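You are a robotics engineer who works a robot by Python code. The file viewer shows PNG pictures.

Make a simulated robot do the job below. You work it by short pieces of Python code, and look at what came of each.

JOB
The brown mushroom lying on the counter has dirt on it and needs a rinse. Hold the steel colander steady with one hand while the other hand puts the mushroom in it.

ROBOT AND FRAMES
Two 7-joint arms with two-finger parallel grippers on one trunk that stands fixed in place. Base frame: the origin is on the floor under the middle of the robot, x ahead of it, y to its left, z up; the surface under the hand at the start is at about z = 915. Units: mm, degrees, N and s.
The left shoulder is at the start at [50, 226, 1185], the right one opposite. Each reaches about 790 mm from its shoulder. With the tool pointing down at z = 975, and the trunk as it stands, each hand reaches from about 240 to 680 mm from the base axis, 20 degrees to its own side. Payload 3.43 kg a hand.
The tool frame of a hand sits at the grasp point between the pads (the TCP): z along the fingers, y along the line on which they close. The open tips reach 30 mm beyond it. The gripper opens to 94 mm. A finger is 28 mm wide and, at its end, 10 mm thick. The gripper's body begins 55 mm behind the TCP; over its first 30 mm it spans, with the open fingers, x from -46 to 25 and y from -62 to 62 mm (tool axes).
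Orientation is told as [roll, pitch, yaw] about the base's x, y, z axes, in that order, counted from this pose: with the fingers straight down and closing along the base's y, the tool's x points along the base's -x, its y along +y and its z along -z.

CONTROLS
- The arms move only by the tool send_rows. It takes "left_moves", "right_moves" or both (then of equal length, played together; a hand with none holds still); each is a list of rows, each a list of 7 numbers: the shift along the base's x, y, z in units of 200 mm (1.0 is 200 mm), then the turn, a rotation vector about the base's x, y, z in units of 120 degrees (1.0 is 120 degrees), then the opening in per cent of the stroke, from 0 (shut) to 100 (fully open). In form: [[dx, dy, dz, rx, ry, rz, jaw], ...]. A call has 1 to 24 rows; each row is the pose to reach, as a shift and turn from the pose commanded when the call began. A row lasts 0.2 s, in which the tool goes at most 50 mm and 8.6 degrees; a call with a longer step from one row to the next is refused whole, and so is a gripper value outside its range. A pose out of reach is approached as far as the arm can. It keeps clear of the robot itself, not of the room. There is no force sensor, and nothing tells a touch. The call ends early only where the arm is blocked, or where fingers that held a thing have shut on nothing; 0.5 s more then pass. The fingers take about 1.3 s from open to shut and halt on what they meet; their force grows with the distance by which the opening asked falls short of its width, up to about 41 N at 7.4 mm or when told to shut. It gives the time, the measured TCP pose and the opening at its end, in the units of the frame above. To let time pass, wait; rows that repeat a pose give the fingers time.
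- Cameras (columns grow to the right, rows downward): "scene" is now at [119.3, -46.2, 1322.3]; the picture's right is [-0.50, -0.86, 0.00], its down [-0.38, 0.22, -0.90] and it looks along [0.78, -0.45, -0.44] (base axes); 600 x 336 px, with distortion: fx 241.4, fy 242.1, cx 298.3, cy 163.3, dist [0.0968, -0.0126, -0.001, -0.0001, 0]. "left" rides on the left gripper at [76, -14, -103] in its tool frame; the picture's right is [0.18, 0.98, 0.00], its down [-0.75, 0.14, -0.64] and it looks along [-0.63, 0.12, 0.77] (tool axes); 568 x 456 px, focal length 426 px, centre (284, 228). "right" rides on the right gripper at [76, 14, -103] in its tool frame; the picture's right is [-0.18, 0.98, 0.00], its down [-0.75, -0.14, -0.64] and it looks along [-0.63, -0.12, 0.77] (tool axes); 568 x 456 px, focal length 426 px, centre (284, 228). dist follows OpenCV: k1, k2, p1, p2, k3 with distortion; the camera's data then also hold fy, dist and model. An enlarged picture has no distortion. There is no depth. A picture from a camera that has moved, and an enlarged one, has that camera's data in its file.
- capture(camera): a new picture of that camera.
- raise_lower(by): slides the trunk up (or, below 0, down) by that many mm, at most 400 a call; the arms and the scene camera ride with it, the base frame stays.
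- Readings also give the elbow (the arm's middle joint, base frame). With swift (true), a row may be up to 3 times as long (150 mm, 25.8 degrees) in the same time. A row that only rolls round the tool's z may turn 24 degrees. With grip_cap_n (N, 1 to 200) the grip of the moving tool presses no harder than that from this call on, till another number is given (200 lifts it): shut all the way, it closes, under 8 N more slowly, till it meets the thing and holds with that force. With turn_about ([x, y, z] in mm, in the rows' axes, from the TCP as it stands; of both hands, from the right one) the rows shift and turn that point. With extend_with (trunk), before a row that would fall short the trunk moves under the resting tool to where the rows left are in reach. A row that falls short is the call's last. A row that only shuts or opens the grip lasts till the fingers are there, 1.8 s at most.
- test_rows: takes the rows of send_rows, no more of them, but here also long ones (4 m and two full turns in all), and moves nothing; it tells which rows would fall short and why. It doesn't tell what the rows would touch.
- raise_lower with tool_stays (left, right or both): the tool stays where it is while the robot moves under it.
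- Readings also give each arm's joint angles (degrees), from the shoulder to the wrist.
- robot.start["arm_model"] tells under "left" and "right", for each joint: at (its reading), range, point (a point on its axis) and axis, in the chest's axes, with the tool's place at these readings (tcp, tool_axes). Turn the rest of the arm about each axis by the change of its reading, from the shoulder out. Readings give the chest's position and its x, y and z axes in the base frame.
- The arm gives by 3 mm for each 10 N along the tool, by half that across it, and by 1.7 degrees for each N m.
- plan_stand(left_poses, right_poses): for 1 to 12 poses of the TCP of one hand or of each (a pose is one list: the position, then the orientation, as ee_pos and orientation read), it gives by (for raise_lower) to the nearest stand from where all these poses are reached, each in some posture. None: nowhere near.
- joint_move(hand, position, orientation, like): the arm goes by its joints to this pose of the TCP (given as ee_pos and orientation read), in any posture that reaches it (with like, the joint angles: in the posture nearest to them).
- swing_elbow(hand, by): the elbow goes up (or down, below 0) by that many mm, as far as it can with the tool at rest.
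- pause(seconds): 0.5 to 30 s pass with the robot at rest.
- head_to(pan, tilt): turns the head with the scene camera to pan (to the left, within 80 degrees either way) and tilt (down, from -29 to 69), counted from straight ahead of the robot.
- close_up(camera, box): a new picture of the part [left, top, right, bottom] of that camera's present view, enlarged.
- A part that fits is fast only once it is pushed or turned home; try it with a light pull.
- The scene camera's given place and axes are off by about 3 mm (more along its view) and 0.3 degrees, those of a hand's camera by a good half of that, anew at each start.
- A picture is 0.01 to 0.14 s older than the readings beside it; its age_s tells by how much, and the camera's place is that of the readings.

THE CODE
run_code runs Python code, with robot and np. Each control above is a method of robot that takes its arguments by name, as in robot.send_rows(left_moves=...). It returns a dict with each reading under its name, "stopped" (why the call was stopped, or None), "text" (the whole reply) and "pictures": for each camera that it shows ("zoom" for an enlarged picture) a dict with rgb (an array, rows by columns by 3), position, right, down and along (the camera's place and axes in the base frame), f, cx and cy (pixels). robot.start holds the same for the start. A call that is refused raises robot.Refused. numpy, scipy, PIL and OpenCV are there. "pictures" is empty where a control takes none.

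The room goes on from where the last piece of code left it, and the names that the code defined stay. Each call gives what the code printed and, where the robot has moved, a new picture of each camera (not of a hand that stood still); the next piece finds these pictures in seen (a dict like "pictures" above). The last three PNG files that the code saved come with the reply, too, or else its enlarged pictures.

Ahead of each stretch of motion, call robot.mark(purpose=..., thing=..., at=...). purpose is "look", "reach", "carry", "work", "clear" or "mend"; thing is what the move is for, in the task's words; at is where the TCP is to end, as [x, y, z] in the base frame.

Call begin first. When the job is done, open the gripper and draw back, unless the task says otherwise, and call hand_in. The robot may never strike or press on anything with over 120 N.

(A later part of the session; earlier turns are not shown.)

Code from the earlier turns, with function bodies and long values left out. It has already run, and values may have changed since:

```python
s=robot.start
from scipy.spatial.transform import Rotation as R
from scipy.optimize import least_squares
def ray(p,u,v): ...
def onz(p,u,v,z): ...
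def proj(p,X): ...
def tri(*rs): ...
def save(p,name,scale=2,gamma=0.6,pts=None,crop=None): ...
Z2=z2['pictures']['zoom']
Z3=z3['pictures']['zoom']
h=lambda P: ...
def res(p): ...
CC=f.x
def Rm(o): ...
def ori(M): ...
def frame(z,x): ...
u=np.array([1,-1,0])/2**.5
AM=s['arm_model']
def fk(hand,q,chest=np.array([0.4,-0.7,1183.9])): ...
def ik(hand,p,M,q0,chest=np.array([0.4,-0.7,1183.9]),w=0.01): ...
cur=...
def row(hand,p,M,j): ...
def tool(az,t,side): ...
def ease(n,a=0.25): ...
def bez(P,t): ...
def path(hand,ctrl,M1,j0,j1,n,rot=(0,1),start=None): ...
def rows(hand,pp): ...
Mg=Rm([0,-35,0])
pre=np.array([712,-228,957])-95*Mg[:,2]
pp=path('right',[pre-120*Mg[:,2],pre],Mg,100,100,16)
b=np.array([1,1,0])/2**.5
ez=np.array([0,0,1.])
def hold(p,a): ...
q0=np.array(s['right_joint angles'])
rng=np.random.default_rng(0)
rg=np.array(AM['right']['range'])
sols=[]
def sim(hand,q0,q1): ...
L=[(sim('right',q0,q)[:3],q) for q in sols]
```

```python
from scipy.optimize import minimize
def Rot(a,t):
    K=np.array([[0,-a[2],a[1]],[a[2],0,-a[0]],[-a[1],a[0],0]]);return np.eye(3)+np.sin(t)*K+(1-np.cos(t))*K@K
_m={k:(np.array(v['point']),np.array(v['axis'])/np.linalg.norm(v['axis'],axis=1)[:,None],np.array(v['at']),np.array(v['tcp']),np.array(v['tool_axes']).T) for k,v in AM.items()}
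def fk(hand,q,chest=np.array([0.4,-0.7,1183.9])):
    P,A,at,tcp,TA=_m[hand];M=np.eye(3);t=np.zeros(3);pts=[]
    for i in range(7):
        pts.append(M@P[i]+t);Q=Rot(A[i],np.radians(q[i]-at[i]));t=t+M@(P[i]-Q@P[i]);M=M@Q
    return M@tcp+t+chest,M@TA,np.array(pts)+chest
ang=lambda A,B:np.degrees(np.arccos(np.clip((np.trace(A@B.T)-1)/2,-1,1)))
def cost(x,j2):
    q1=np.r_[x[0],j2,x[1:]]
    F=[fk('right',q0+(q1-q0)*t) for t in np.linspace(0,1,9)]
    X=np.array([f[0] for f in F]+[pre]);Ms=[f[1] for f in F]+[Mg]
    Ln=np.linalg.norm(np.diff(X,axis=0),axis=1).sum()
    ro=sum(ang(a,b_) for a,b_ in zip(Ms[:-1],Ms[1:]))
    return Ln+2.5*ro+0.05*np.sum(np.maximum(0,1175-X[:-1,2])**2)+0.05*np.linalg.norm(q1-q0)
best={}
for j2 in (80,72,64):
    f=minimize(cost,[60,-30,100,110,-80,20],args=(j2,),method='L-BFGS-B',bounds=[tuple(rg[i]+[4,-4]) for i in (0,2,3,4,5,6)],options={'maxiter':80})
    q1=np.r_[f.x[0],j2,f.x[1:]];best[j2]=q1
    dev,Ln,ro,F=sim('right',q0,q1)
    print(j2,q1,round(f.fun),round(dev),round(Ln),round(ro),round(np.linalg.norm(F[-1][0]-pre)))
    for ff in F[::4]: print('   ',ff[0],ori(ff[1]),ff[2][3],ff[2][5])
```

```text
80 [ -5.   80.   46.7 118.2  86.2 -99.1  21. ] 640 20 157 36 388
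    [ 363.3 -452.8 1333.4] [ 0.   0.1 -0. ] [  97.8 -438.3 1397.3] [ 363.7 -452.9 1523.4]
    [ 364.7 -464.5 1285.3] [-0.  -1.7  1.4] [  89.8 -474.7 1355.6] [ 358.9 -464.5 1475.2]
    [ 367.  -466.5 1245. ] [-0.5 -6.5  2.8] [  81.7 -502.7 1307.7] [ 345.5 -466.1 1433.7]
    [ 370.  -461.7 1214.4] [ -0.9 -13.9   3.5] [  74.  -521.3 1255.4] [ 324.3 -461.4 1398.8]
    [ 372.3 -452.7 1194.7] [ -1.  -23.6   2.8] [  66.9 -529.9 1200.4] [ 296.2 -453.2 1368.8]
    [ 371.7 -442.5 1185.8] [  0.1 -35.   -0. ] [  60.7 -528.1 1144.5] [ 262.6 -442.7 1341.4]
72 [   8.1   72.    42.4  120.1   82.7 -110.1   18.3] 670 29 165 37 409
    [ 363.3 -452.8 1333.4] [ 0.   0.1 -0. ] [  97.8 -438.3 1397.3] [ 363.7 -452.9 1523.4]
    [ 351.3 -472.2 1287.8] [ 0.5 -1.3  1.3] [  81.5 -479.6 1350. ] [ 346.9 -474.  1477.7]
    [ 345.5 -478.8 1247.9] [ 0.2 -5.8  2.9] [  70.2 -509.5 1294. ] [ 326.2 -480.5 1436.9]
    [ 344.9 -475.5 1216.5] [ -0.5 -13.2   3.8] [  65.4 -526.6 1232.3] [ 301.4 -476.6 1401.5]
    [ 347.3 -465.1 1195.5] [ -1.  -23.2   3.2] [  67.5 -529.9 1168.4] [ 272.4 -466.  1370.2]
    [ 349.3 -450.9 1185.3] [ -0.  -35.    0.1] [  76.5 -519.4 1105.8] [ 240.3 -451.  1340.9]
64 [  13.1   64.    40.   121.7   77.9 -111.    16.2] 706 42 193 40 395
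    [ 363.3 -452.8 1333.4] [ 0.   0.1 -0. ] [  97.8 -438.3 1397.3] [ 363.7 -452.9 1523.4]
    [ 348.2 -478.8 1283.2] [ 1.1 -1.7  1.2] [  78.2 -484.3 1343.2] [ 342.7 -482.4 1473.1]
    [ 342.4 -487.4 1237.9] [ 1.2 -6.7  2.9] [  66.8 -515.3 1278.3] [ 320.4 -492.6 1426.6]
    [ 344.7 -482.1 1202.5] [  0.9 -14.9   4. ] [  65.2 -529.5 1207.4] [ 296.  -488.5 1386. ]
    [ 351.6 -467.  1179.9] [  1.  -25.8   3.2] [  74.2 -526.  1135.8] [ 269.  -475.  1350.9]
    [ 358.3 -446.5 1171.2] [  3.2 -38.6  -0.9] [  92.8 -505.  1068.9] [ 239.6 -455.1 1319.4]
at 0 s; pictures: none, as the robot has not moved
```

```python
q2,e=ik('right',pre,Mg,np.array([105.6,34.4,-115.2,75.2,81.2,-51.5,47.6]))
def cost2(q1):
    F=[fk('right',q0+(q1-q0)*t) for t in np.linspace(0,1,9)]+[fk('right',q1+(q2-q1)*t) for t in np.linspace(0,1,9)[1:]]
    X=np.array([f[0] for f in F]);Ms=[f[1] for f in F]
    Ln=np.linalg.norm(np.diff(X,axis=0),axis=1).sum()
    ro=sum(ang(a,b_) for a,b_ in zip(Ms[:-1],Ms[1:]))
    dh=np.maximum(0,np.linalg.norm(X[:,:2]-CC[:2],axis=1)-150);cl=np.hypot(dh,np.maximum(0,X[:,2]-1054))
    return Ln+2*ro+0.1*np.sum(np.maximum(0,110-cl)**2)+0.05*np.linalg.norm(q1-q0)+0.05*np.linalg.norm(q2-q1)
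for x0 in (best[80],(q0+q2)/2+[0,0,0,50,0,0,0]):
    f=minimize(cost2,x0,method='L-BFGS-B',bounds=[tuple(r_+[5,-5]) for r_ in rg],options={'maxiter':150})
    q1=f.x;print(q1,f.fun)
    for qa,qb in ((q0,q1),(q1,q2)):
        dev,Ln,ro,F=sim('right',qa,qb);print(round(dev),round(Ln),round(ro))
        for ff in F[::4]: print('   ',ff[0],ori(ff[1]),ff[2][3],ff[2][5])
```

```text
[  43.6   75.1   19.1  114.3  101.  -110.    33.8] 859.6623723054815
67 178 44
    [ 363.3 -452.8 1333.4] [ 0.   0.1 -0. ] [  97.8 -438.3 1397.3] [ 363.7 -452.9 1523.4]
    [ 334.2 -476.2 1309.8] [ 3.8 -4.7 -3.8] [  61.4 -478.6 1354. ] [ 317.9 -487.9 1498.7]
    [ 320.9 -479.9 1283.7] [  7.8 -10.5  -5.7] [  43.3 -508.1 1299.1] [ 284.1 -502.2 1468.7]
    [ 321.8 -465.5 1263.9] [ 11.8 -17.8  -6.5] [  46.7 -525.5 1240.3] [ 260.7 -497.6 1441. ]
    [ 331.3 -435.4 1257.3] [ 16.  -27.   -6.9] [  71.3 -530.1 1186.4] [ 242.7 -477.3 1420.1]
    [ 341.3 -392.9 1267.1] [ 21.  -37.8  -7.7] [ 113.6 -521.6 1144.9] [ 224.3 -445.8 1407.2]
60 472 54
    [ 341.3 -392.9 1267.1] [ 21.  -37.8  -7.7] [ 113.6 -521.6 1144.9] [ 224.3 -445.8 1407.2]
    [ 431.2 -347.  1225. ] [ 32.8 -30.5 -12. ] [ 162.1 -504.8 1132.4] [ 330.4 -430.7 1362.6]
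    [ 507.8 -279.6 1173. ] [ 35.2 -24.5 -12.1] [ 211.8 -480.4 1137.6] [ 421.8 -373.2 1314.3]
    [ 564.7 -217.2 1113.1] [ 29.8 -22.7 -10.3] [ 255.4 -450.2 1160.3] [ 485.3 -298.7 1265.2]
    [ 610.  -193.2 1057.1] [ 18.  -26.3  -7.1] [ 287.4 -417.  1197.6] [ 523.2 -241.5 1219. ]
    [ 657.5 -228.  1034.8] [ -0. -35.  -0.] [ 304.1 -383.  1245.7] [ 548.5 -228.  1190.4]
[  43.6   75.1   19.1  114.3  101.  -110.    33.7] 859.6623747407563
67 178 44
    [ 363.3 -452.8 1333.4] [ 0.   0.1 -0. ] [  97.8 -438.3 1397.3] [ 363.7 -452.9 1523.4]
    [ 334.2 -476.2 1309.7] [ 3.8 -4.7 -3.8] [  61.4 -478.6 1354. ] [ 317.9 -487.9 1498.7]
    [ 320.9 -479.9 1283.7] [  7.8 -10.5  -5.7] [  43.3 -508.1 1299.1] [ 284.1 -502.2 1468.7]
    [ 321.8 -465.5 1263.9] [ 11.8 -17.8  -6.5] [  46.7 -525.5 1240.3] [ 260.7 -497.5 1441. ]
    [ 331.3 -435.4 1257.3] [ 16.  -27.   -6.9] [  71.3 -530.1 1186.4] [ 242.7 -477.3 1420.1]
    [ 341.3 -392.9 1267.1] [ 21.  -37.8  -7.7] [ 113.6 -521.6 1144.9] [ 224.3 -445.8 1407.2]
60 472 54
    [ 341.3 -392.9 1267.1] [ 21.  -37.8  -7.7] [ 113.6 -521.6 1144.9] [ 224.3 -445.8 1407.2]
    [ 431.2 -347.  1225. ] [ 32.8 -30.5 -12. ] [ 162.1 -504.8 1132.4] [ 330.4 -430.7 1362.6]
    [ 507.8 -279.6 1173. ] [ 35.2 -24.5 -12.1] [ 211.8 -480.4 1137.6] [ 421.8 -373.2 1314.3]
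    [ 564.7 -217.2 1113. ] [ 29.8 -22.7 -10.3] [ 255.4 -450.2 1160.3] [ 485.2 -298.7 1265.2]
    [ 610.  -193.2 1057.1] [ 18.  -26.3  -7.1] [ 287.4 -417.  1197.6] [ 523.2 -241.5 1219. ]
    [ 657.5 -228.  1034.8] [ -0. -35.  -0.] [ 304.1 -383.  1245.7] [ 548.5 -228.  1190.4]
at 0 s; pictures: none, as the robot has not moved
```

```python
def show(r):
    print('stopped:',r['stopped']);print(r['text'])
robot.mark(purpose='reach',thing='brown mushroom',at=[714,-230,955])
via=np.array([372,-438,1184.])
q1,e=ik('right',via,Mg,np.array([2,77,43,118,85,-103,20.]));print(q1,e)
r=robot.joint_move(hand='right',position=via.tolist(),orientation=[0,-35,0],like=q1.tolist());show(r)
cur['right']=(via,Mg)
pp=path('right',[[540,-265,1175],pre],Mg,100,100,13)
rr=rows('right',pp)
t=robot.test_rows(right_moves=rr+[row('right',[714,-230,953],Mg,100)]);print(t['text'])
if r['stopped'] is None and 'every row is in reach' in t['text'] and np.linalg.norm(np.array(r['right_ee_pos'])-via)<5:
    r=robot.send_rows(right_moves=rr);show(r);cur['right']=(pre,Mg)
```

```text
[   1.6   78.9   40.9  119.    85.2 -100.5   21.8] 0.00022283628926746807
stopped: None
time: 2.3
left_ee_pos: [346.3, -12.2, 1303.0]
left_orientation: [-0.1, -0.1, 0.0]
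left_opening: 94.0
left_joint angles: [136.1, 9.3, -89.9, 78.1, -46.0, 105.0, -104.9]
left_elbow: [261.9, 255.0, 1405.6]
right_ee_pos: [372.6, -439.5, 1184.4]
right_orientation: [0.1, -35.1, -0.3]
right_opening: 93.9
right_joint angles: [-37.7, 82.9, 75.2, 118.8, 89.2, -93.0, 22.1]
right_elbow: [44.6, -529.6, 1167.5]
trunk travel left (down, up): [-212.0, 55.0]
chest position: [0.5, -0.7, 1183.7]
chest axes: [[1.0, 0.0, -0.0001], [0.0, 1.0, 0.0], [0.0001, 0.0, 1.0]]
head pan, tilt: [-30.3, 26.2]
right 13 rows; max step 37.4 mm 0.0 deg
right hand would fall short: row 12, 13, 14 (row 12: joint 1, 2 at its end (1 is at the shoulder); short by 6.0 mm and 0.0 degrees; another posture of the arm reaches the last pose; with extend_with the robot looks for a place from which the rows are in reach)
at 2 s; pictures: scene, right
```

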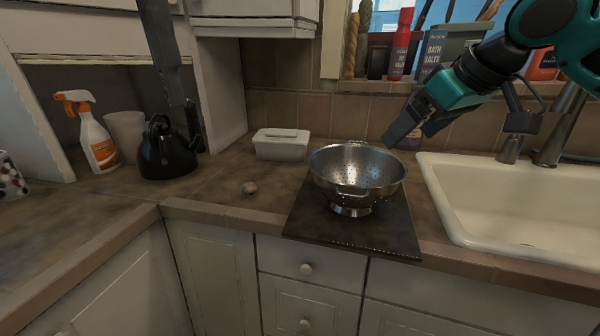

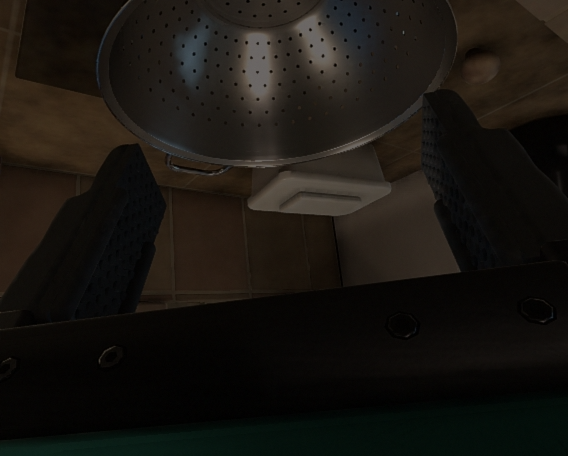

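```python
Z6=robot.close_up(camera='right',box=[435,30,530,106])['pictures']['zoom'];save(Z6,'a.png',2,0.5)
Z7=robot.close_up(camera='scene',box=[370,0,600,170])['pictures']['zoom'];save(Z7,'b.png',2,0.6)
RC2=seen['right'];save(RC2,'c.png',2,0.5)
qa=np.array(r['right_joint angles'])
for c in ([[560,-400,1130]],[[450,-250,1130]],[[600,-440,1180]],[[372,-240,1184]],[[500,-330,1120]]):
    pp=path('right',c+[pre],Mg,100,100,14)
    print(c,robot.test_rows(right_moves=rows('right',pp))['text'][:150])
for tgt in (pre,np.array([560,-290,1130.]),np.array([480,-350,1165.]),np.array([440,-385,1175.])):
    L=[]
    for i in range(40):
        q,e=ik('right',tgt,Mg,np.r_[rng.uniform(0,100),rng.uniform(10,80),rng.uniform(-100,40),90,60,-80,30],w=0.003)
        if e<0.5 and q[1]<88: L.append((sim('right',qa,q)[:3],q))
    L.sort(key=lambda a:a[1][0]);print(tgt)
    for a,q in L[::5]: print('  ',np.array(a),q,fk('right',q)[2][3])
```

```text
right 14 rows; max step 34.5 mm 0.0 deg
[[560, -400, 1130]] every row is in reach
right 14 rows; max step 35.1 mm 0.0 deg
[[450, -250, 1130]] right hand would fall short: row 13, 14 (row 13: joint 1, 2 at its end (1 is at the shoulder); short by 6.0 mm and 0.0 degrees; another posture of the
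right 14 rows; max step 36.7 mm 0.0 deg
[[600, -440, 1180]] right hand would fall short: row 13, 14 (row 13: joint 1, 2 at its end (1 is at the shoulder); short by 9.0 mm and 0.0 degrees; another posture of the
right 14 rows; max step 37.5 mm 0.0 deg
[[372, -240, 1184]] right hand would fall short: row 13, 14 (row 13: joint 1, 2 at its end (1 is at the shoulder); short by 6.0 mm and 0.0 degrees; another posture of the
right 14 rows; max step 33.5 mm 0.0 deg
[[500, -330, 1120]] every row is in reach
[ 657.5 -228.  1034.8]
   [213.2 674.6  68. ] [ 56.7  15.3 -21.   75.2  21.1 -91.1  15.5] [ 307.1 -299.4 1037.3]
   [196.  635.6  66.4] [ 59.5  21.  -30.3  75.2  29.4 -88.3  21.3] [ 306.8 -325.6 1053.1]
   [185.2 612.7  65.8] [ 61.9  24.2 -36.4  75.2  34.4 -86.2  24.8] [ 306.6 -340.2 1065.1]
   [178.3 598.6  65.5] [ 63.6  26.2 -40.5  75.2  37.5 -84.6  26.9] [ 306.5 -348.9 1073.8]
   [167.2 575.7  65.5] [ 67.   29.3 -47.9  75.2  42.8 -81.7  30.4] [ 306.2 -362.3 1090.1]
   [147.3 539.8  66.5] [ 74.5  33.8 -62.3  75.2  51.9 -75.8  35.9] [ 305.7 -380.7 1123. ]
   [143.8 534.5  66.9] [ 76.   34.4 -64.9  75.2  53.5 -74.7  36.8] [ 305.6 -383.1 1129. ]
   [131.  517.   69.1] [ 82.3  36.3 -75.9  75.2  59.7 -70.   40.1] [ 305.2 -390.4 1154.5]
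[ 560. -290. 1130.]
   [140.8 460.9  45.9] [  56.6   27.2  -13.1   99.2   32.8 -113.    17.2] [ 288.5 -361.4 1050.5]
   [124.7 420.2  43.8] [  59.3   34.7  -21.3   99.2   41.7 -108.2   24. ] [ 278.4 -393.1 1070.2]
   [114.6 396.2  42.5] [  61.8   39.1  -27.2   99.2   46.9 -104.6   27.7] [ 271.7 -410.9 1085.5]
   [106.5 377.6  41.6] [  64.4   42.6  -32.4   99.2   51.  -101.5   30.5] [ 266.  -424.1 1099.5]
   [ 98.  359.3  40.8] [ 67.9  46.  -38.6  99.2  55.  -98.   33.2] [ 260.  -436.4 1115.6]
   [ 90.5 343.4  40.2] [ 71.8  49.  -45.   99.2  58.6 -94.6  35.4] [ 254.2 -446.5 1131.9]
   [ 82. 327.  40.] [ 77.4  52.1 -53.5  99.2  62.7 -90.4  37.8] [ 247.6 -456.2 1152.1]
   [ 68.8 306.5  41. ] [ 89.3  55.9 -70.1  99.1  69.2 -82.9  41.1] [ 236.6 -467.2 1188.4]
[ 480. -350. 1165.]
   [ 67.3 242.4  26.8] [  55.7   50.5  -12.7  111.5   58.1 -113.    26.6] [ 223.9 -457.9 1089.2]
   [ 67.3 242.4  26.8] [  55.7   50.5  -12.7  111.5   58.1 -113.    26.6] [ 223.9 -457.9 1089.3]
   [ 62.4 229.3  25.6] [  56.9   53.4  -15.8  111.5   60.8 -110.3   28.3] [ 216.4 -467.  1098.8]
   [ 57.8 217.2  24.5] [  58.4   56.2  -19.1  111.5   63.2 -107.7   29.8] [ 209.1 -475.  1108.6]
   [ 54.2 208.1  23.6] [  59.9   58.3  -22.   111.5   65.  -105.6   30.9] [ 203.4 -480.9 1116.7]
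   [ 40.5 177.4  20.4] [ 69.5  66.2 -37.1 111.5  71.8 -96.9  34.4] [ 181.  -499.5 1152.2]
   [ 36.2 169.5  19.6] [ 75.   68.7 -44.4 111.5  74.1 -93.7  35.3] [ 173.5 -504.2 1165.7]
   [ 32.7 164.2  19.3] [ 80.7  70.5 -51.7 111.5  75.9 -91.   36.1] [ 167.2 -507.4 1177.4]
[ 440. -385. 1175.]
   [ 42.1 157.3  18.2] [  49.4   58.9   -3.7  115.2   66.3 -113.    25.4] [ 183.6 -485.7 1096.2]
   [ 42.1 157.3  18.2] [  49.4   58.9   -3.7  115.2   66.3 -113.    25.4] [ 183.6 -485.7 1096.2]
   [ 32.1 128.5  14.7] [  51.3   65.9  -10.1  115.2   71.7 -106.1   28.2] [ 161.8 -502.3 1119.8]
   [ 22.  104.8  11. ] [ 57.   73.3 -20.5 115.2  76.9 -98.6  30.3] [ 139.6 -515.2 1148.3]
   [17.8 97.7  9.7] [ 62.6  76.5 -28.3 115.2  79.2 -95.1  31.1] [ 129.7 -519.5 1162.6]
   [14.4 93.9  8.9] [ 70.5  79.  -38.  115.2  81.1 -92.   31.6] [ 121.5 -522.3 1175.4]
   [12.1 92.5  9. ] [ 81.   80.9 -50.2 115.2  82.7 -89.3  32. ] [ 114.6 -523.9 1186.7]
   [11.3 93.2  9.7] [ 91.6  82.  -61.9 115.2  83.9 -87.3  32.2] [ 109.8 -524.7 1195. ]
at 2 s; pictures: scene, a.png, b.png, c.png
```

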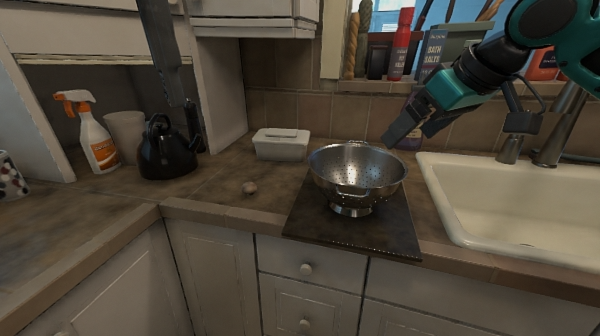

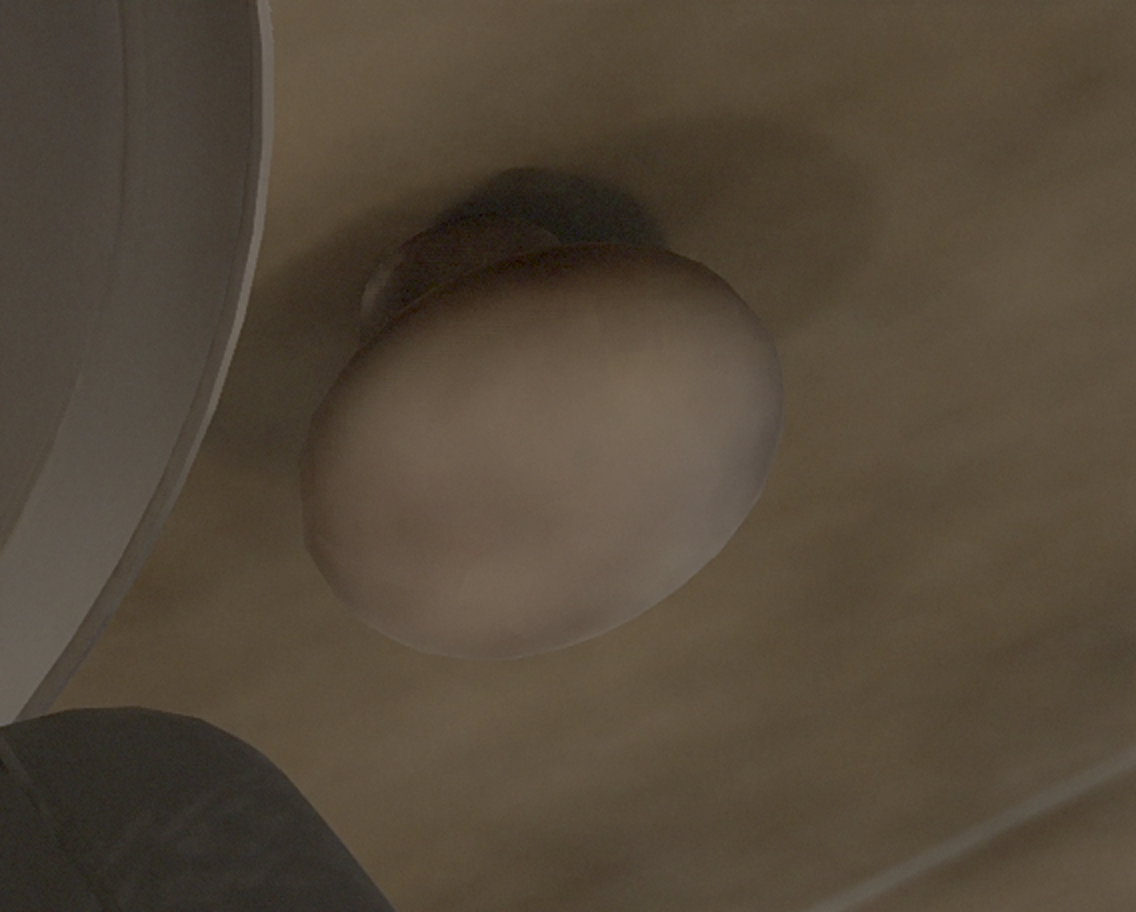

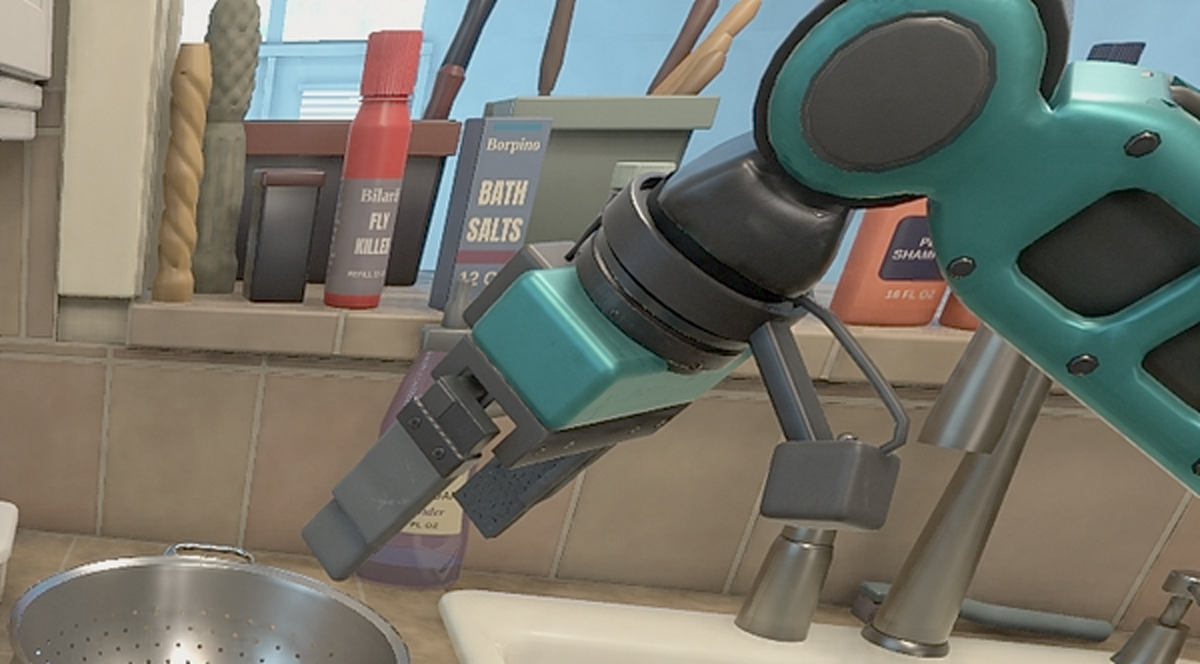

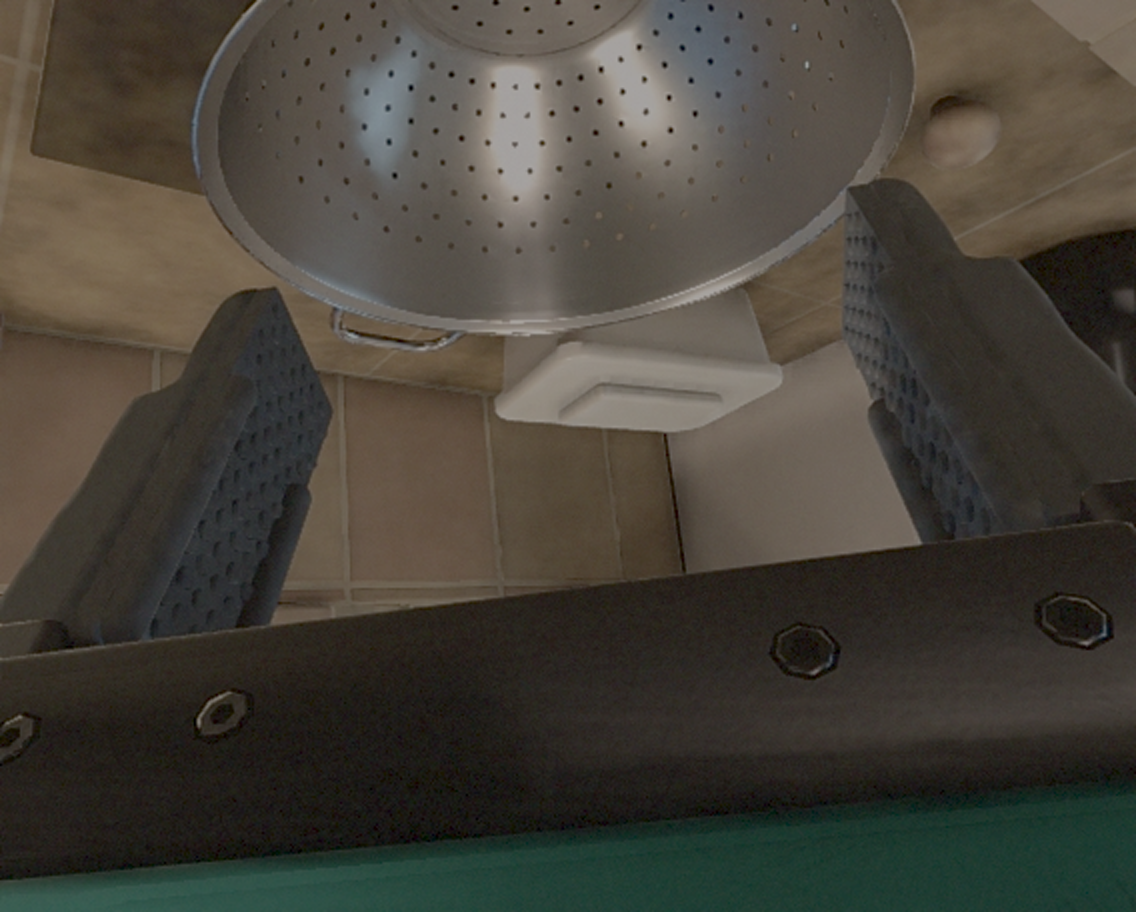

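```python
print('cap',tri(ray(Z2,291,167),ray(Z6,*h((541,451)))))
print('cap dia',np.linalg.norm(np.cross(np.array([723,-230,940])-Z2['position'],ray(Z2,233,173)[1]))+np.linalg.norm(np.cross(np.array([723,-230,940])-Z2['position'],ray(Z2,349.5,166)[1])))
print('stem foot',tri(ray(Z2,301,208),ray(Z6,*h((468,290)))))
pt=np.array(r['right_ee_pos']);Mt=Rm(r['right_orientation'])
def ony(p,u_,v_,y):
    o,d=ray(p,u_,v_);return o+d*(y-o[1])/d[1]
for q in ((762,515),(775,443),(868,445),(858,527),(885,527),(905,425)):
    print(q,[Mt.T@(ony(Z7,*h(q),y)-pt) for y in (-410,-425,-440)])
for qb in ([80.7,70.5,-51.7,111.5,75.9,-91,36.1],[59.9,58.3,-22,111.5,65,-105.6,30.9]):
    for ff in sim('right',qa,np.array(qb))[3][::4]: print('   ',ff[0],ori(ff[1]),ff[2][3])
    print()
```

```text
cap (array([ 724.7, -230.1,  936.3]), [2.3, 2.3])
cap dia 45.939177620815336
stem foot (array([ 725.2, -232.6,  916.1]), [1.9, 1.9])
(762, 515) [array([ 80.9,  29. , -99.7]), array([ 78.9,  14. , -93.1]), array([ 76.9,  -0.9, -86.6])]
(775, 443) [array([  65.3,   29.1, -115.9]), array([  62.7,   14.1, -110. ]), array([  60. ,   -0.9, -104.1])]
(868, 445) [array([  80.8,   29. , -132.3]), array([  78.8,   14. , -127.1]), array([  76.8,   -1. , -121.9])]
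(858, 527) [array([  98.5,   28.9, -116.3]), array([  97.2,   13.9, -110.5]), array([  95.9,   -1. , -104.6])]
(885, 527) [array([ 102.2,   28.9, -121.2]), array([ 101.1,   13.9, -115.5]), array([ 100. ,   -1.1, -109.9])]
(905, 425) [array([  81.7,   29. , -141.7]), array([  79.8,   14. , -136.9]), array([  77.8,   -1. , -132.1])]
    [ 372.7 -439.2 1184.2] [  0.  -35.1  -0.2] [  43.2 -530.2 1166.3]
    [ 386.4 -440.5 1165. ] [  5.4 -34.6  -5.9] [  54.3 -528.5 1146.4]
    [ 408.3 -426.1 1150.1] [  9.2 -33.9  -8.4] [  77.7 -525.2 1132.4]
    [ 434.6 -400.  1144.6] [ 10.  -33.5  -7.6] [ 109.2 -520.3 1130.9]
    [ 459.9 -370.8 1150. ] [  7.  -33.9  -4.3] [ 141.9 -514.2 1145.9]
    [ 479.9 -349.9 1164.8] [  0. -35.   0.] [ 167.1 -507.5 1177.4]

    [ 372.7 -439.2 1184.2] [  0.  -35.1  -0.2] [  43.2 -530.2 1166.3]
    [ 374.6 -459.8 1162.7] [  4.2 -34.4  -8. ] [  46.4 -526.9 1135.7]
    [ 390.1 -457.6 1141.6] [  8.  -33.1 -12. ] [  68.3 -520.4 1107.1]
    [ 417.9 -434.1 1131.3] [  9.5 -32.4 -11.7] [ 106.7 -510.5 1090.1]
    [ 450.8 -395.2 1138.8] [  7.2 -33.   -7.4] [ 154.8 -497.2 1092. ]
    [ 479.9 -349.9 1165. ] [ -0. -35.   0.] [ 203.3 -480.9 1116.7]
at 2 s; pictures: none, as the robot has not moved
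```

```python
via2=np.array([480,-350,1165.])
r=robot.joint_move(hand='right',position=via2.tolist(),orientation=[0,-35,0],like=[88,72,-60,111.5,77.5,-88,36.5]);show(r)
cur['right']=(via2,Mg)
pre=np.array([714,-230,953])-95*Mg[:,2]
pp=path('right',[[590,-245,1135],pre],Mg,100,85,9)
rr=rows('right',pp)
t=robot.test_rows(right_moves=rr+[row('right',[714,-230,953],Mg,85)]);print(t['text'])
if r['stopped'] is None and 'every row is in reach' in t['text'] and np.linalg.norm(np.array(r['right_ee_pos'])-via2)<5:
    r=robot.send_rows(right_moves=rr);show(r);cur['right']=(pre,Mg)
```

```text
stopped: None
time: 6.8
left_ee_pos: [346.5, -12.0, 1303.0]
left_orientation: [-0.1, 0.0, 0.1]
left_opening: 94.0
left_joint angles: [136.1, 9.3, -89.9, 78.1, -46.0, 105.0, -104.9]
left_elbow: [261.9, 255.0, 1405.6]
right_ee_pos: [480.3, -349.1, 1164.5]
right_orientation: [0.3, -35.0, -0.2]
right_opening: 93.9
right_joint angles: [84.2, 71.5, -56.1, 111.3, 77.0, -89.3, 36.5]
right_elbow: [161.6, -509.5, 1182.4]
trunk travel left (down, up): [-212.0, 55.0]
chest position: [0.5, -0.7, 1183.8]
chest axes: [[1.0, 0.0, -0.0002], [0.0, 1.0, -0.0001], [0.0002, 0.0001, 1.0]]
head pan, tilt: [-30.3, 26.2]
right 9 rows; max step 35.5 mm 0.0 deg
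every row is in reach
stopped: None
time: 9.0
left_ee_pos: [346.3, -12.1, 1303.1]
left_orientation: [-0.1, -0.1, 0.1]
left_opening: 94.0
left_joint angles: [136.0, 9.3, -90.0, 78.4, -46.0, 104.8, -104.8]
left_elbow: [259.6, 254.8, 1403.7]
right_ee_pos: [660.5, -231.3, 1029.9]
right_orientation: [0.1, -35.0, -0.3]
right_opening: 80.3
right_joint angles: [77.5, 35.0, -68.6, 74.1, 55.4, -72.1, 37.4]
right_elbow: [304.9, -383.7, 1133.8]
right joints allow a turn about the tool's z of: [190.0, -210.0]
trunk travel left (down, up): [-212.0, 55.0]
chest position: [-0.1, 0.1, 1185.2]
chest axes: [[1.0, 0.0, 0.0], [0.0, 1.0, 0.0], [0.0, 0.0, 1.0]]
head pan, tilt: [-30.3, 26.2]
at 9 s; pictures: scene, right
```

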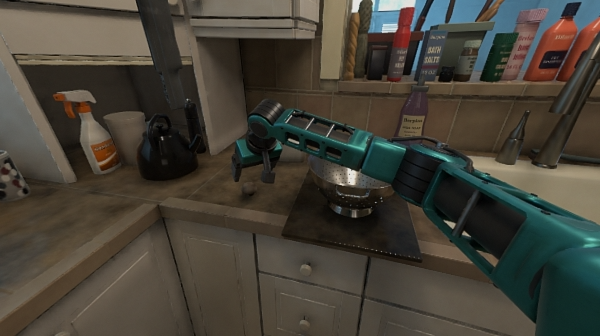

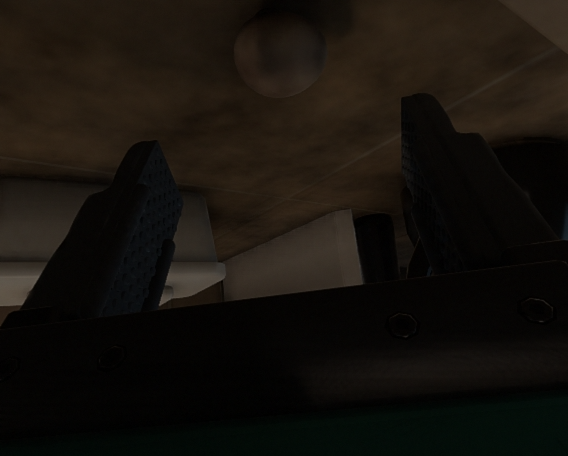

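```python
RC3=seen['right']
Z8=robot.close_up(camera='right',box=[205,0,355,120])['pictures']['zoom'];save(Z8,'a.png',2,0.45)
qa=np.array(r['right_joint angles'])
G=np.array([714,-230,953.])
def segd(a,b_,p):
    t=np.clip((p-a)@(b_-a)/((b_-a)@(b_-a)),0,1);return np.linalg.norm(a+t*(b_-a)-p)
th=np.linspace(0,2*np.pi,90)
obs=np.vstack([np.stack([CC[0]+122*np.cos(th),CC[1]+122*np.sin(th),1055+0*th],1),[[437,-330,1053],[417,-345,1053],[401,-364,1053]]])
for seed in (qa,qa+[-5,-10,15,0,-10,0,-5],qa+[-8,-15,30,0,-20,0,-10]):
    q,e=ik('right',G,Mg,seed);P=fk('right',q)[2]
    print(q,e,P[3],P[4],P[5],min(segd(P[4],P[5],o) for o in obs),min(segd(P[3],P[4],o) for o in obs))
P=fk('right',qa)[2];print(min(segd(P[4],P[5],o) for o in obs),min(segd(P[3],P[4],o) for o in obs))
Z9=robot.close_up(camera='scene',box=[220,80,490,240])['pictures']['zoom'];save(Z9,'b.png',2,0.6,pts=proj(Z9,np.linspace(P[3],P[5],60)))
print([(np.linalg.norm(x-Z9['position']),Z9['f']) for x in P[3:6]])
```

```text
[ 74.2  23.4 -70.1  49.5  54.8 -58.8  27.7] 0.002442152067396436 [ 327.8 -329.7 1112.5] [ 421.6 -309.5 1106.7] [ 605.  -230.  1108.6] 59.24135144938831 59.490940253280215
[ 69.   21.  -56.2  49.5  45.  -63.   23.6] 0.002101062893575584 [ 324.9 -319.5 1090.6] [ 419.3 -301.4 1089.3] [ 605.  -230.  1108.6] 49.38979872422684 49.46396968358174
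[ 64.7  17.5 -42.8  49.5  35.1 -66.6  18.9] 0.0019250694324550852 [ 322.4 -304.6 1071.5] [ 417.3 -289.5 1074.1] [ 605.  -230.  1108.6] 49.61900196359424 49.69581694572821
96.37979552095847 95.66970416905585
[(np.float64(430.42748612945536), 509.8), (np.float64(442.4127431939696), 509.8), (np.float64(490.5445728360153), 509.8)]
at 9 s; pictures: a.png, b.png
```

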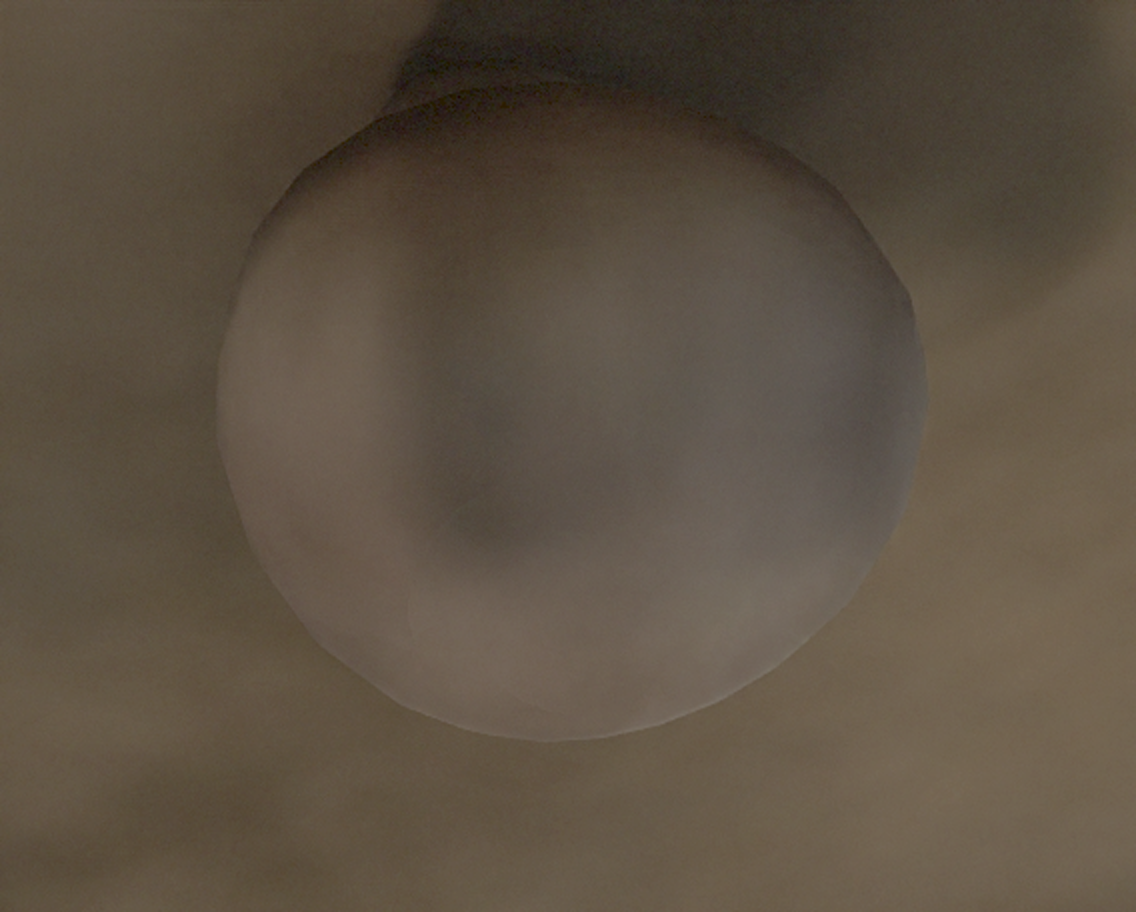

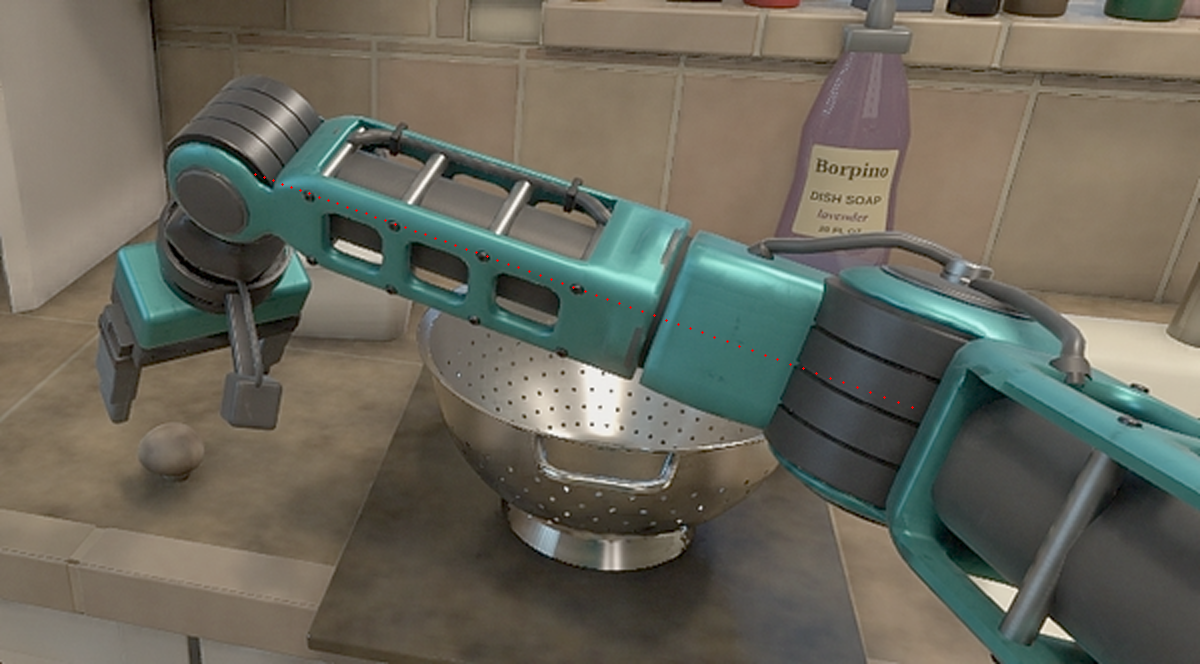

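```python
X,er=tri(ray(Z2,291,167),ray(Z6,*h((541,451))),ray(Z8,*h((572,412))),ray(Z8,*h((572,412))));print(X,er)
X2,er=tri(ray(Z6,*h((541,451))),ray(Z8,*h((572,412))));print(X2,er)
print('dia',sum(np.linalg.norm(np.cross(X-Z8['position'],ray(Z8,*h(q))[1])) for q in ((216,405),(928,390))))
Mg2=Rm([0,-35,-18])
G=X-17.5*Mg2[:,2]-1.5*Mg2[:,0];print(G,'lowest finger z',min((G+30*Mg2[:,2]+k*14*Mg2[:,0])[2] for k in (-1,1)),'camera low',(G+Mg2@[102,14,-110])[2],(G+Mg2@[81,14,-92])[2])
for seed in (qa,qa+[-5,-10,15,0,-10,0,-5],qa+[-8,-15,30,0,-20,0,-10]):
    q,e=ik('right',G,Mg2,seed);P=fk('right',q)[2]
    print(q,e,P[3],min(segd(P[4],P[5],o) for o in obs),min(segd(P[3],P[4],o) for o in obs))
pp=path('right',[G-45*Mg2[:,2],G],Mg2,85,78,7,rot=(0,0.6));rr=rows('right',pp)
print(robot.test_rows(right_moves=rr)['text'])
```

```text
[ 719.7 -231.   936.1] [5.5, 0.7, 2.9, 2.9]
[ 717.2 -231.9  936.4] [1.6, 1.6]
dia 46.515863966841934
[ 711.3 -228.3  951.3] lowest finger z 918.6987766444191 camera low 982.905336445986 980.2057048121561
[ 75.4  19.1 -72.8  47.5  45.5 -65.3  50.2] 0.0021441941410877455 [ 335.7 -307.9 1115.7] 73.21542601597854 73.21542601597854
[ 70.3  16.9 -58.7  47.5  34.8 -68.9  45.6] 0.0019708545613125084 [ 332.2 -298.4 1093.8] 67.34325958546414 67.33938382792131
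[ 65.9  13.6 -45.1  47.4  24.2 -71.6  40.5] 0.0019817099538019705 [ 328.7 -284.1 1074.8] 71.11669391306954 71.1166780125109
right 7 rows; max step 16.4 mm 5.2 deg
every row is in reach
at 9 s; pictures: scene
```

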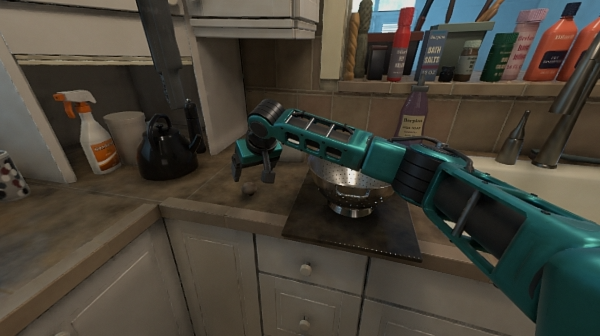

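```python
save(RC3,'a.png',2,0.45)
for z in (905,910,915,920,925):
    A_=[onz(Z6,*h(q),z) for q in ((825,908),(1130,757))]
    B_=[onz(RC3,*q,z) for q in ((450,106),(520,75))]
    print(z,[round(float(q@b),1) for q in A_+B_], A_[0],B_[0])
```

```text
905 [529.1, 529.7, 522.3, 532.7] [ 890.  -141.7  905. ] [ 854.2 -115.5  905. ]
910 [518.9, 519.5, 513.5, 523.6] [ 880.1 -146.2  910. ] [ 844.7 -118.5  910. ]
915 [508.7, 509.3, 504.7, 514.4] [ 870.1 -150.6  915. ] [ 835.3 -121.6  915. ]
920 [498.6, 499.1, 495.9, 505.3] [ 860.1 -155.   920. ] [ 825.9 -124.6  920. ]
925 [488.4, 488.9, 487.0, 496.2] [ 850.1 -159.5  925. ] [ 816.4 -127.7  925. ]
at 9 s; pictures: a.png
```

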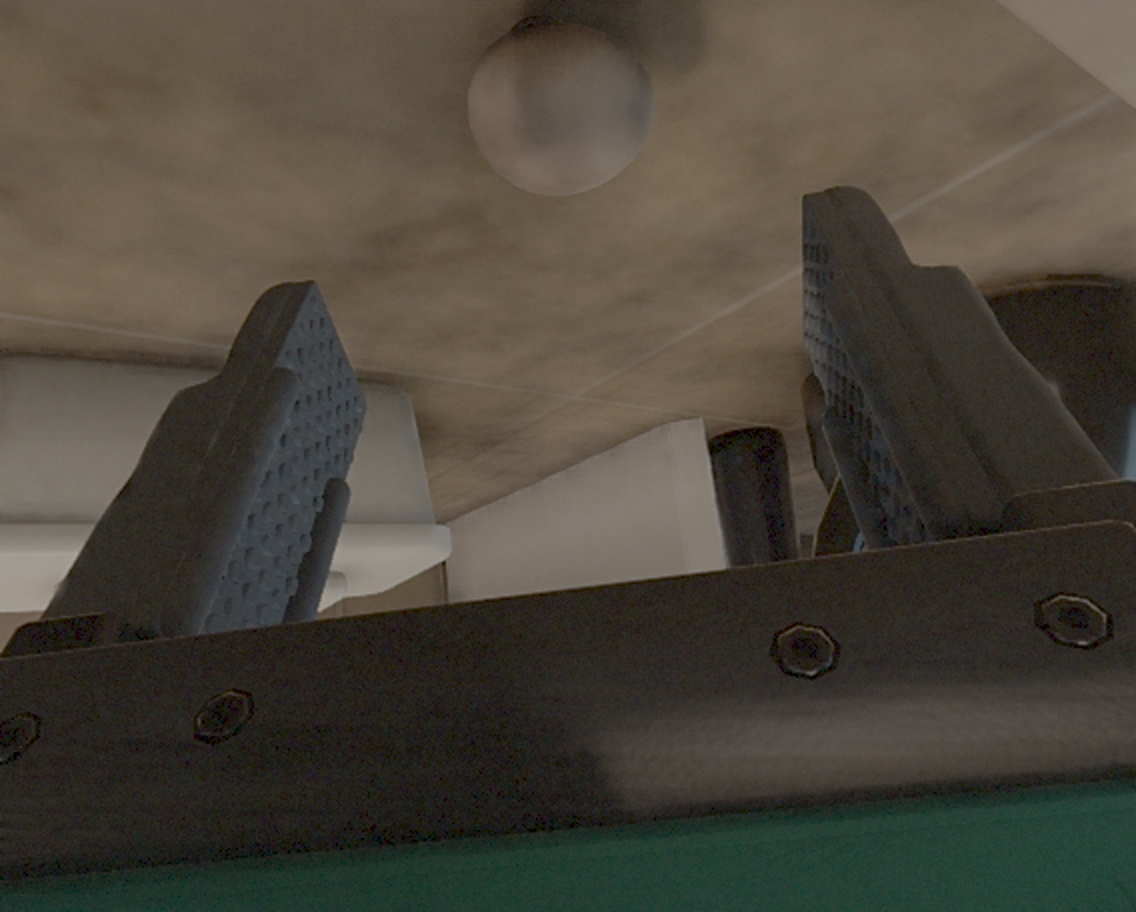

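```python
for z in (905,910,915,920,925):
    A_=[onz(Z6,*h(q),z) for q in ((825,908),(1130,757))]
    B_=[onz(RC3,*h(q),z) for q in ((580,397),(790,274),(920,203),(1100,105))]
    C_=[onz(RC3,*h(q),z) for q in ((10,317),(220,344),(580,397))]
    D_=[onz(Z3,*h(q),z) for q in ((565,849),(670,905))]
    print(z,[round(float(q@b),1) for q in A_+B_],[round(float(q@u),1) for q in C_+D_])
pt=np.array(r['right_ee_pos']);Mt=Rm(r['right_orientation'])
for q,y in (((314,282),-40.15),((367,405),-40.15),((803,195),40.15),((804,345),40.15)):
    o,d=ray(RC3,*h(q));o=Mt.T@(o-pt);d=Mt.T@d;print(o+d*(y-o[1])/d[1])
```

```text
905 [529.1, 529.7, 527.1, 521.9, 523.3, 524.9] [906.2, 902.4, 902.3, 891.4, 892.2]
910 [518.9, 519.5, 518.1, 513.1, 514.5, 516.0] [895.0, 891.4, 891.3, 887.9, 888.7]
915 [508.7, 509.3, 509.2, 504.3, 505.6, 507.1] [883.9, 880.4, 880.3, 884.4, 885.2]
920 [498.6, 499.1, 500.2, 495.5, 496.8, 498.2] [872.8, 869.4, 869.3, 880.8, 881.6]
925 [488.4, 488.9, 491.2, 486.7, 487.9, 489.3] [861.7, 858.4, 858.3, 877.3, 878.1]
[ 15.7 -40.2  23.3]
[-10.6 -40.2  23.9]
[15.5 40.1 24.5]
[-12.7  40.1  24.8]
at 9 s; pictures: none, as the robot has not moved
```

```python
X=np.array([719,-231.3,936.2])
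G=X-17*Mg2[:,2]-1.2*Mg2[:,0]
robot.mark(purpose='reach',thing='brown mushroom',at=G.tolist())
pp=path('right',[G-45*Mg2[:,2],G],Mg2,85,76,7,rot=(0,0.6));rr=rows('right',pp)
r=robot.send_rows(right_moves=rr);show(r);cur['right']=(G,Mg2)
RC4=robot.capture(camera='right')['pictures']['right']
save(RC4,'a.png',2,0.45,pts=proj(RC4,np.array([X+k*Mg2[:,1] for k in np.arange(-35,36,1.)])))
```

```text
right 7 rows; max step 16.4 mm 5.2 deg
stopped: None
time: 10.9
left_ee_pos: [346.2, -12.1, 1303.1]
left_orientation: [-0.1, -0.1, 0.1]
left_opening: 94.0
left_joint angles: [136.0, 9.3, -89.9, 78.4, -46.0, 104.8, -104.8]
left_elbow: [259.6, 254.8, 1403.7]
right_ee_pos: [711.2, -228.3, 950.7]
right_orientation: [0.2, -35.0, -18.0]
right_opening: 70.8
right_joint angles: [74.5, 19.1, -71.1, 47.8, 44.1, -65.7, 49.9]
right_elbow: [333.9, -306.8, 1111.3]
right joints allow a turn about the tool's z of: [130.0, -230.0]
trunk travel left (down, up): [-212.0, 55.0]
chest position: [-0.1, 0.1, 1185.1]
chest axes: [[1.0, 0.0, 0.0], [0.0, 1.0, 0.0], [0.0, 0.0, 1.0]]
head pan, tilt: [-30.3, 26.2]
at 11 s; pictures: scene, right, a.png
```

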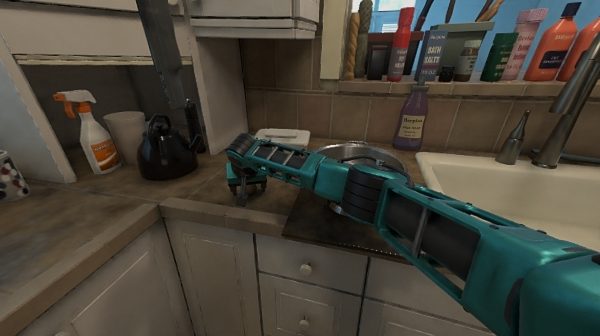

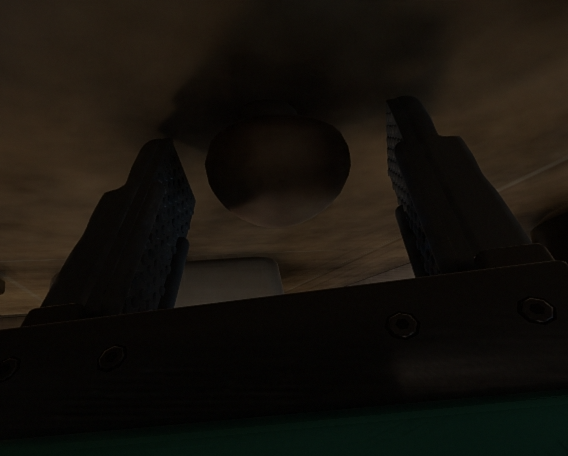

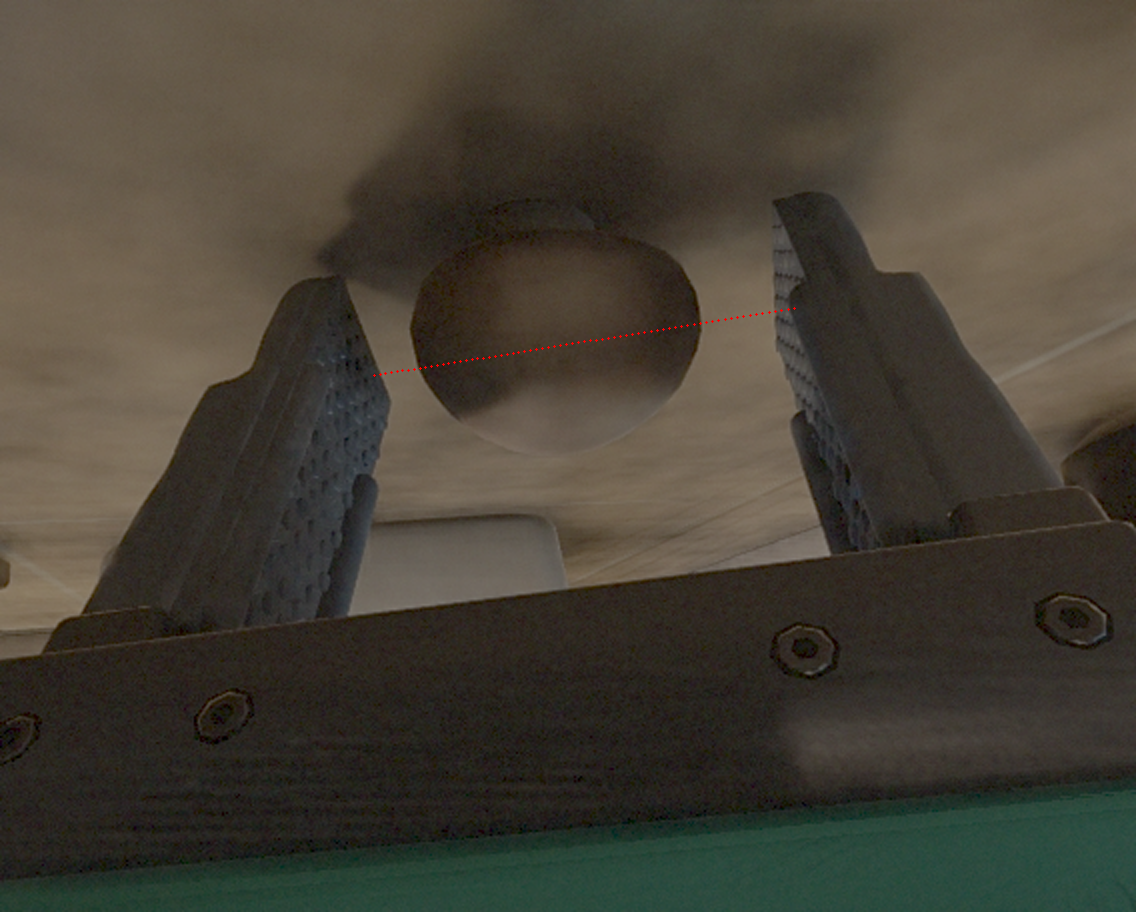

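```python
pt=np.array(r['right_ee_pos']);Mt=Rm(r['right_orientation'])
X3,er=tri(ray(Z8,*h((572,400))),ray(RC4,*h((556,330))));loc=Mt.T@(X3-pt);print(X3,er,loc)
G2=G-2.0*Mg2[:,1]
if abs(loc[0])<10 and 2<loc[2]<21:
    r=robot.send_rows(right_moves=[row('right',G2,Mg2,66),row('right',G2,Mg2,0)],grip_cap_n=8);show(r);cur['right']=(G2,Mg2)
    RC5=robot.capture(camera='right')['pictures']['right'];save(RC5,'a.png',2,0.45)
```

```text
[ 712.2 -231.4  936.7] [0.6, 0.6] [ 6.4 -2.7 12.5]
stopped: None
time: 13.2
left_ee_pos: [346.2, -12.1, 1303.1]
left_orientation: [-0.1, -0.1, 0.1]
left_opening: 94.0
left_joint angles: [136.0, 9.3, -89.9, 78.4, -46.0, 104.8, -104.8]
left_elbow: [259.6, 254.8, 1403.7]
right_ee_pos: [710.3, -230.1, 950.5]
right_orientation: [0.2, -35.0, -18.0]
right_opening: 44.4
right_joint angles: [74.4, 19.5, -71.0, 48.0, 44.1, -65.6, 49.7]
right_elbow: [332.3, -306.8, 1114.1]
right joints allow a turn about the tool's z of: [130.0, -230.0]
trunk travel left (down, up): [-212.0, 55.0]
chest position: [-0.1, 0.1, 1185.1]
chest axes: [[1.0, 0.0, 0.0], [0.0, 1.0, 0.0], [0.0, 0.0, 1.0]]
head pan, tilt: [-30.3, 26.2]
at 13 s; pictures: scene, right, a.png
```

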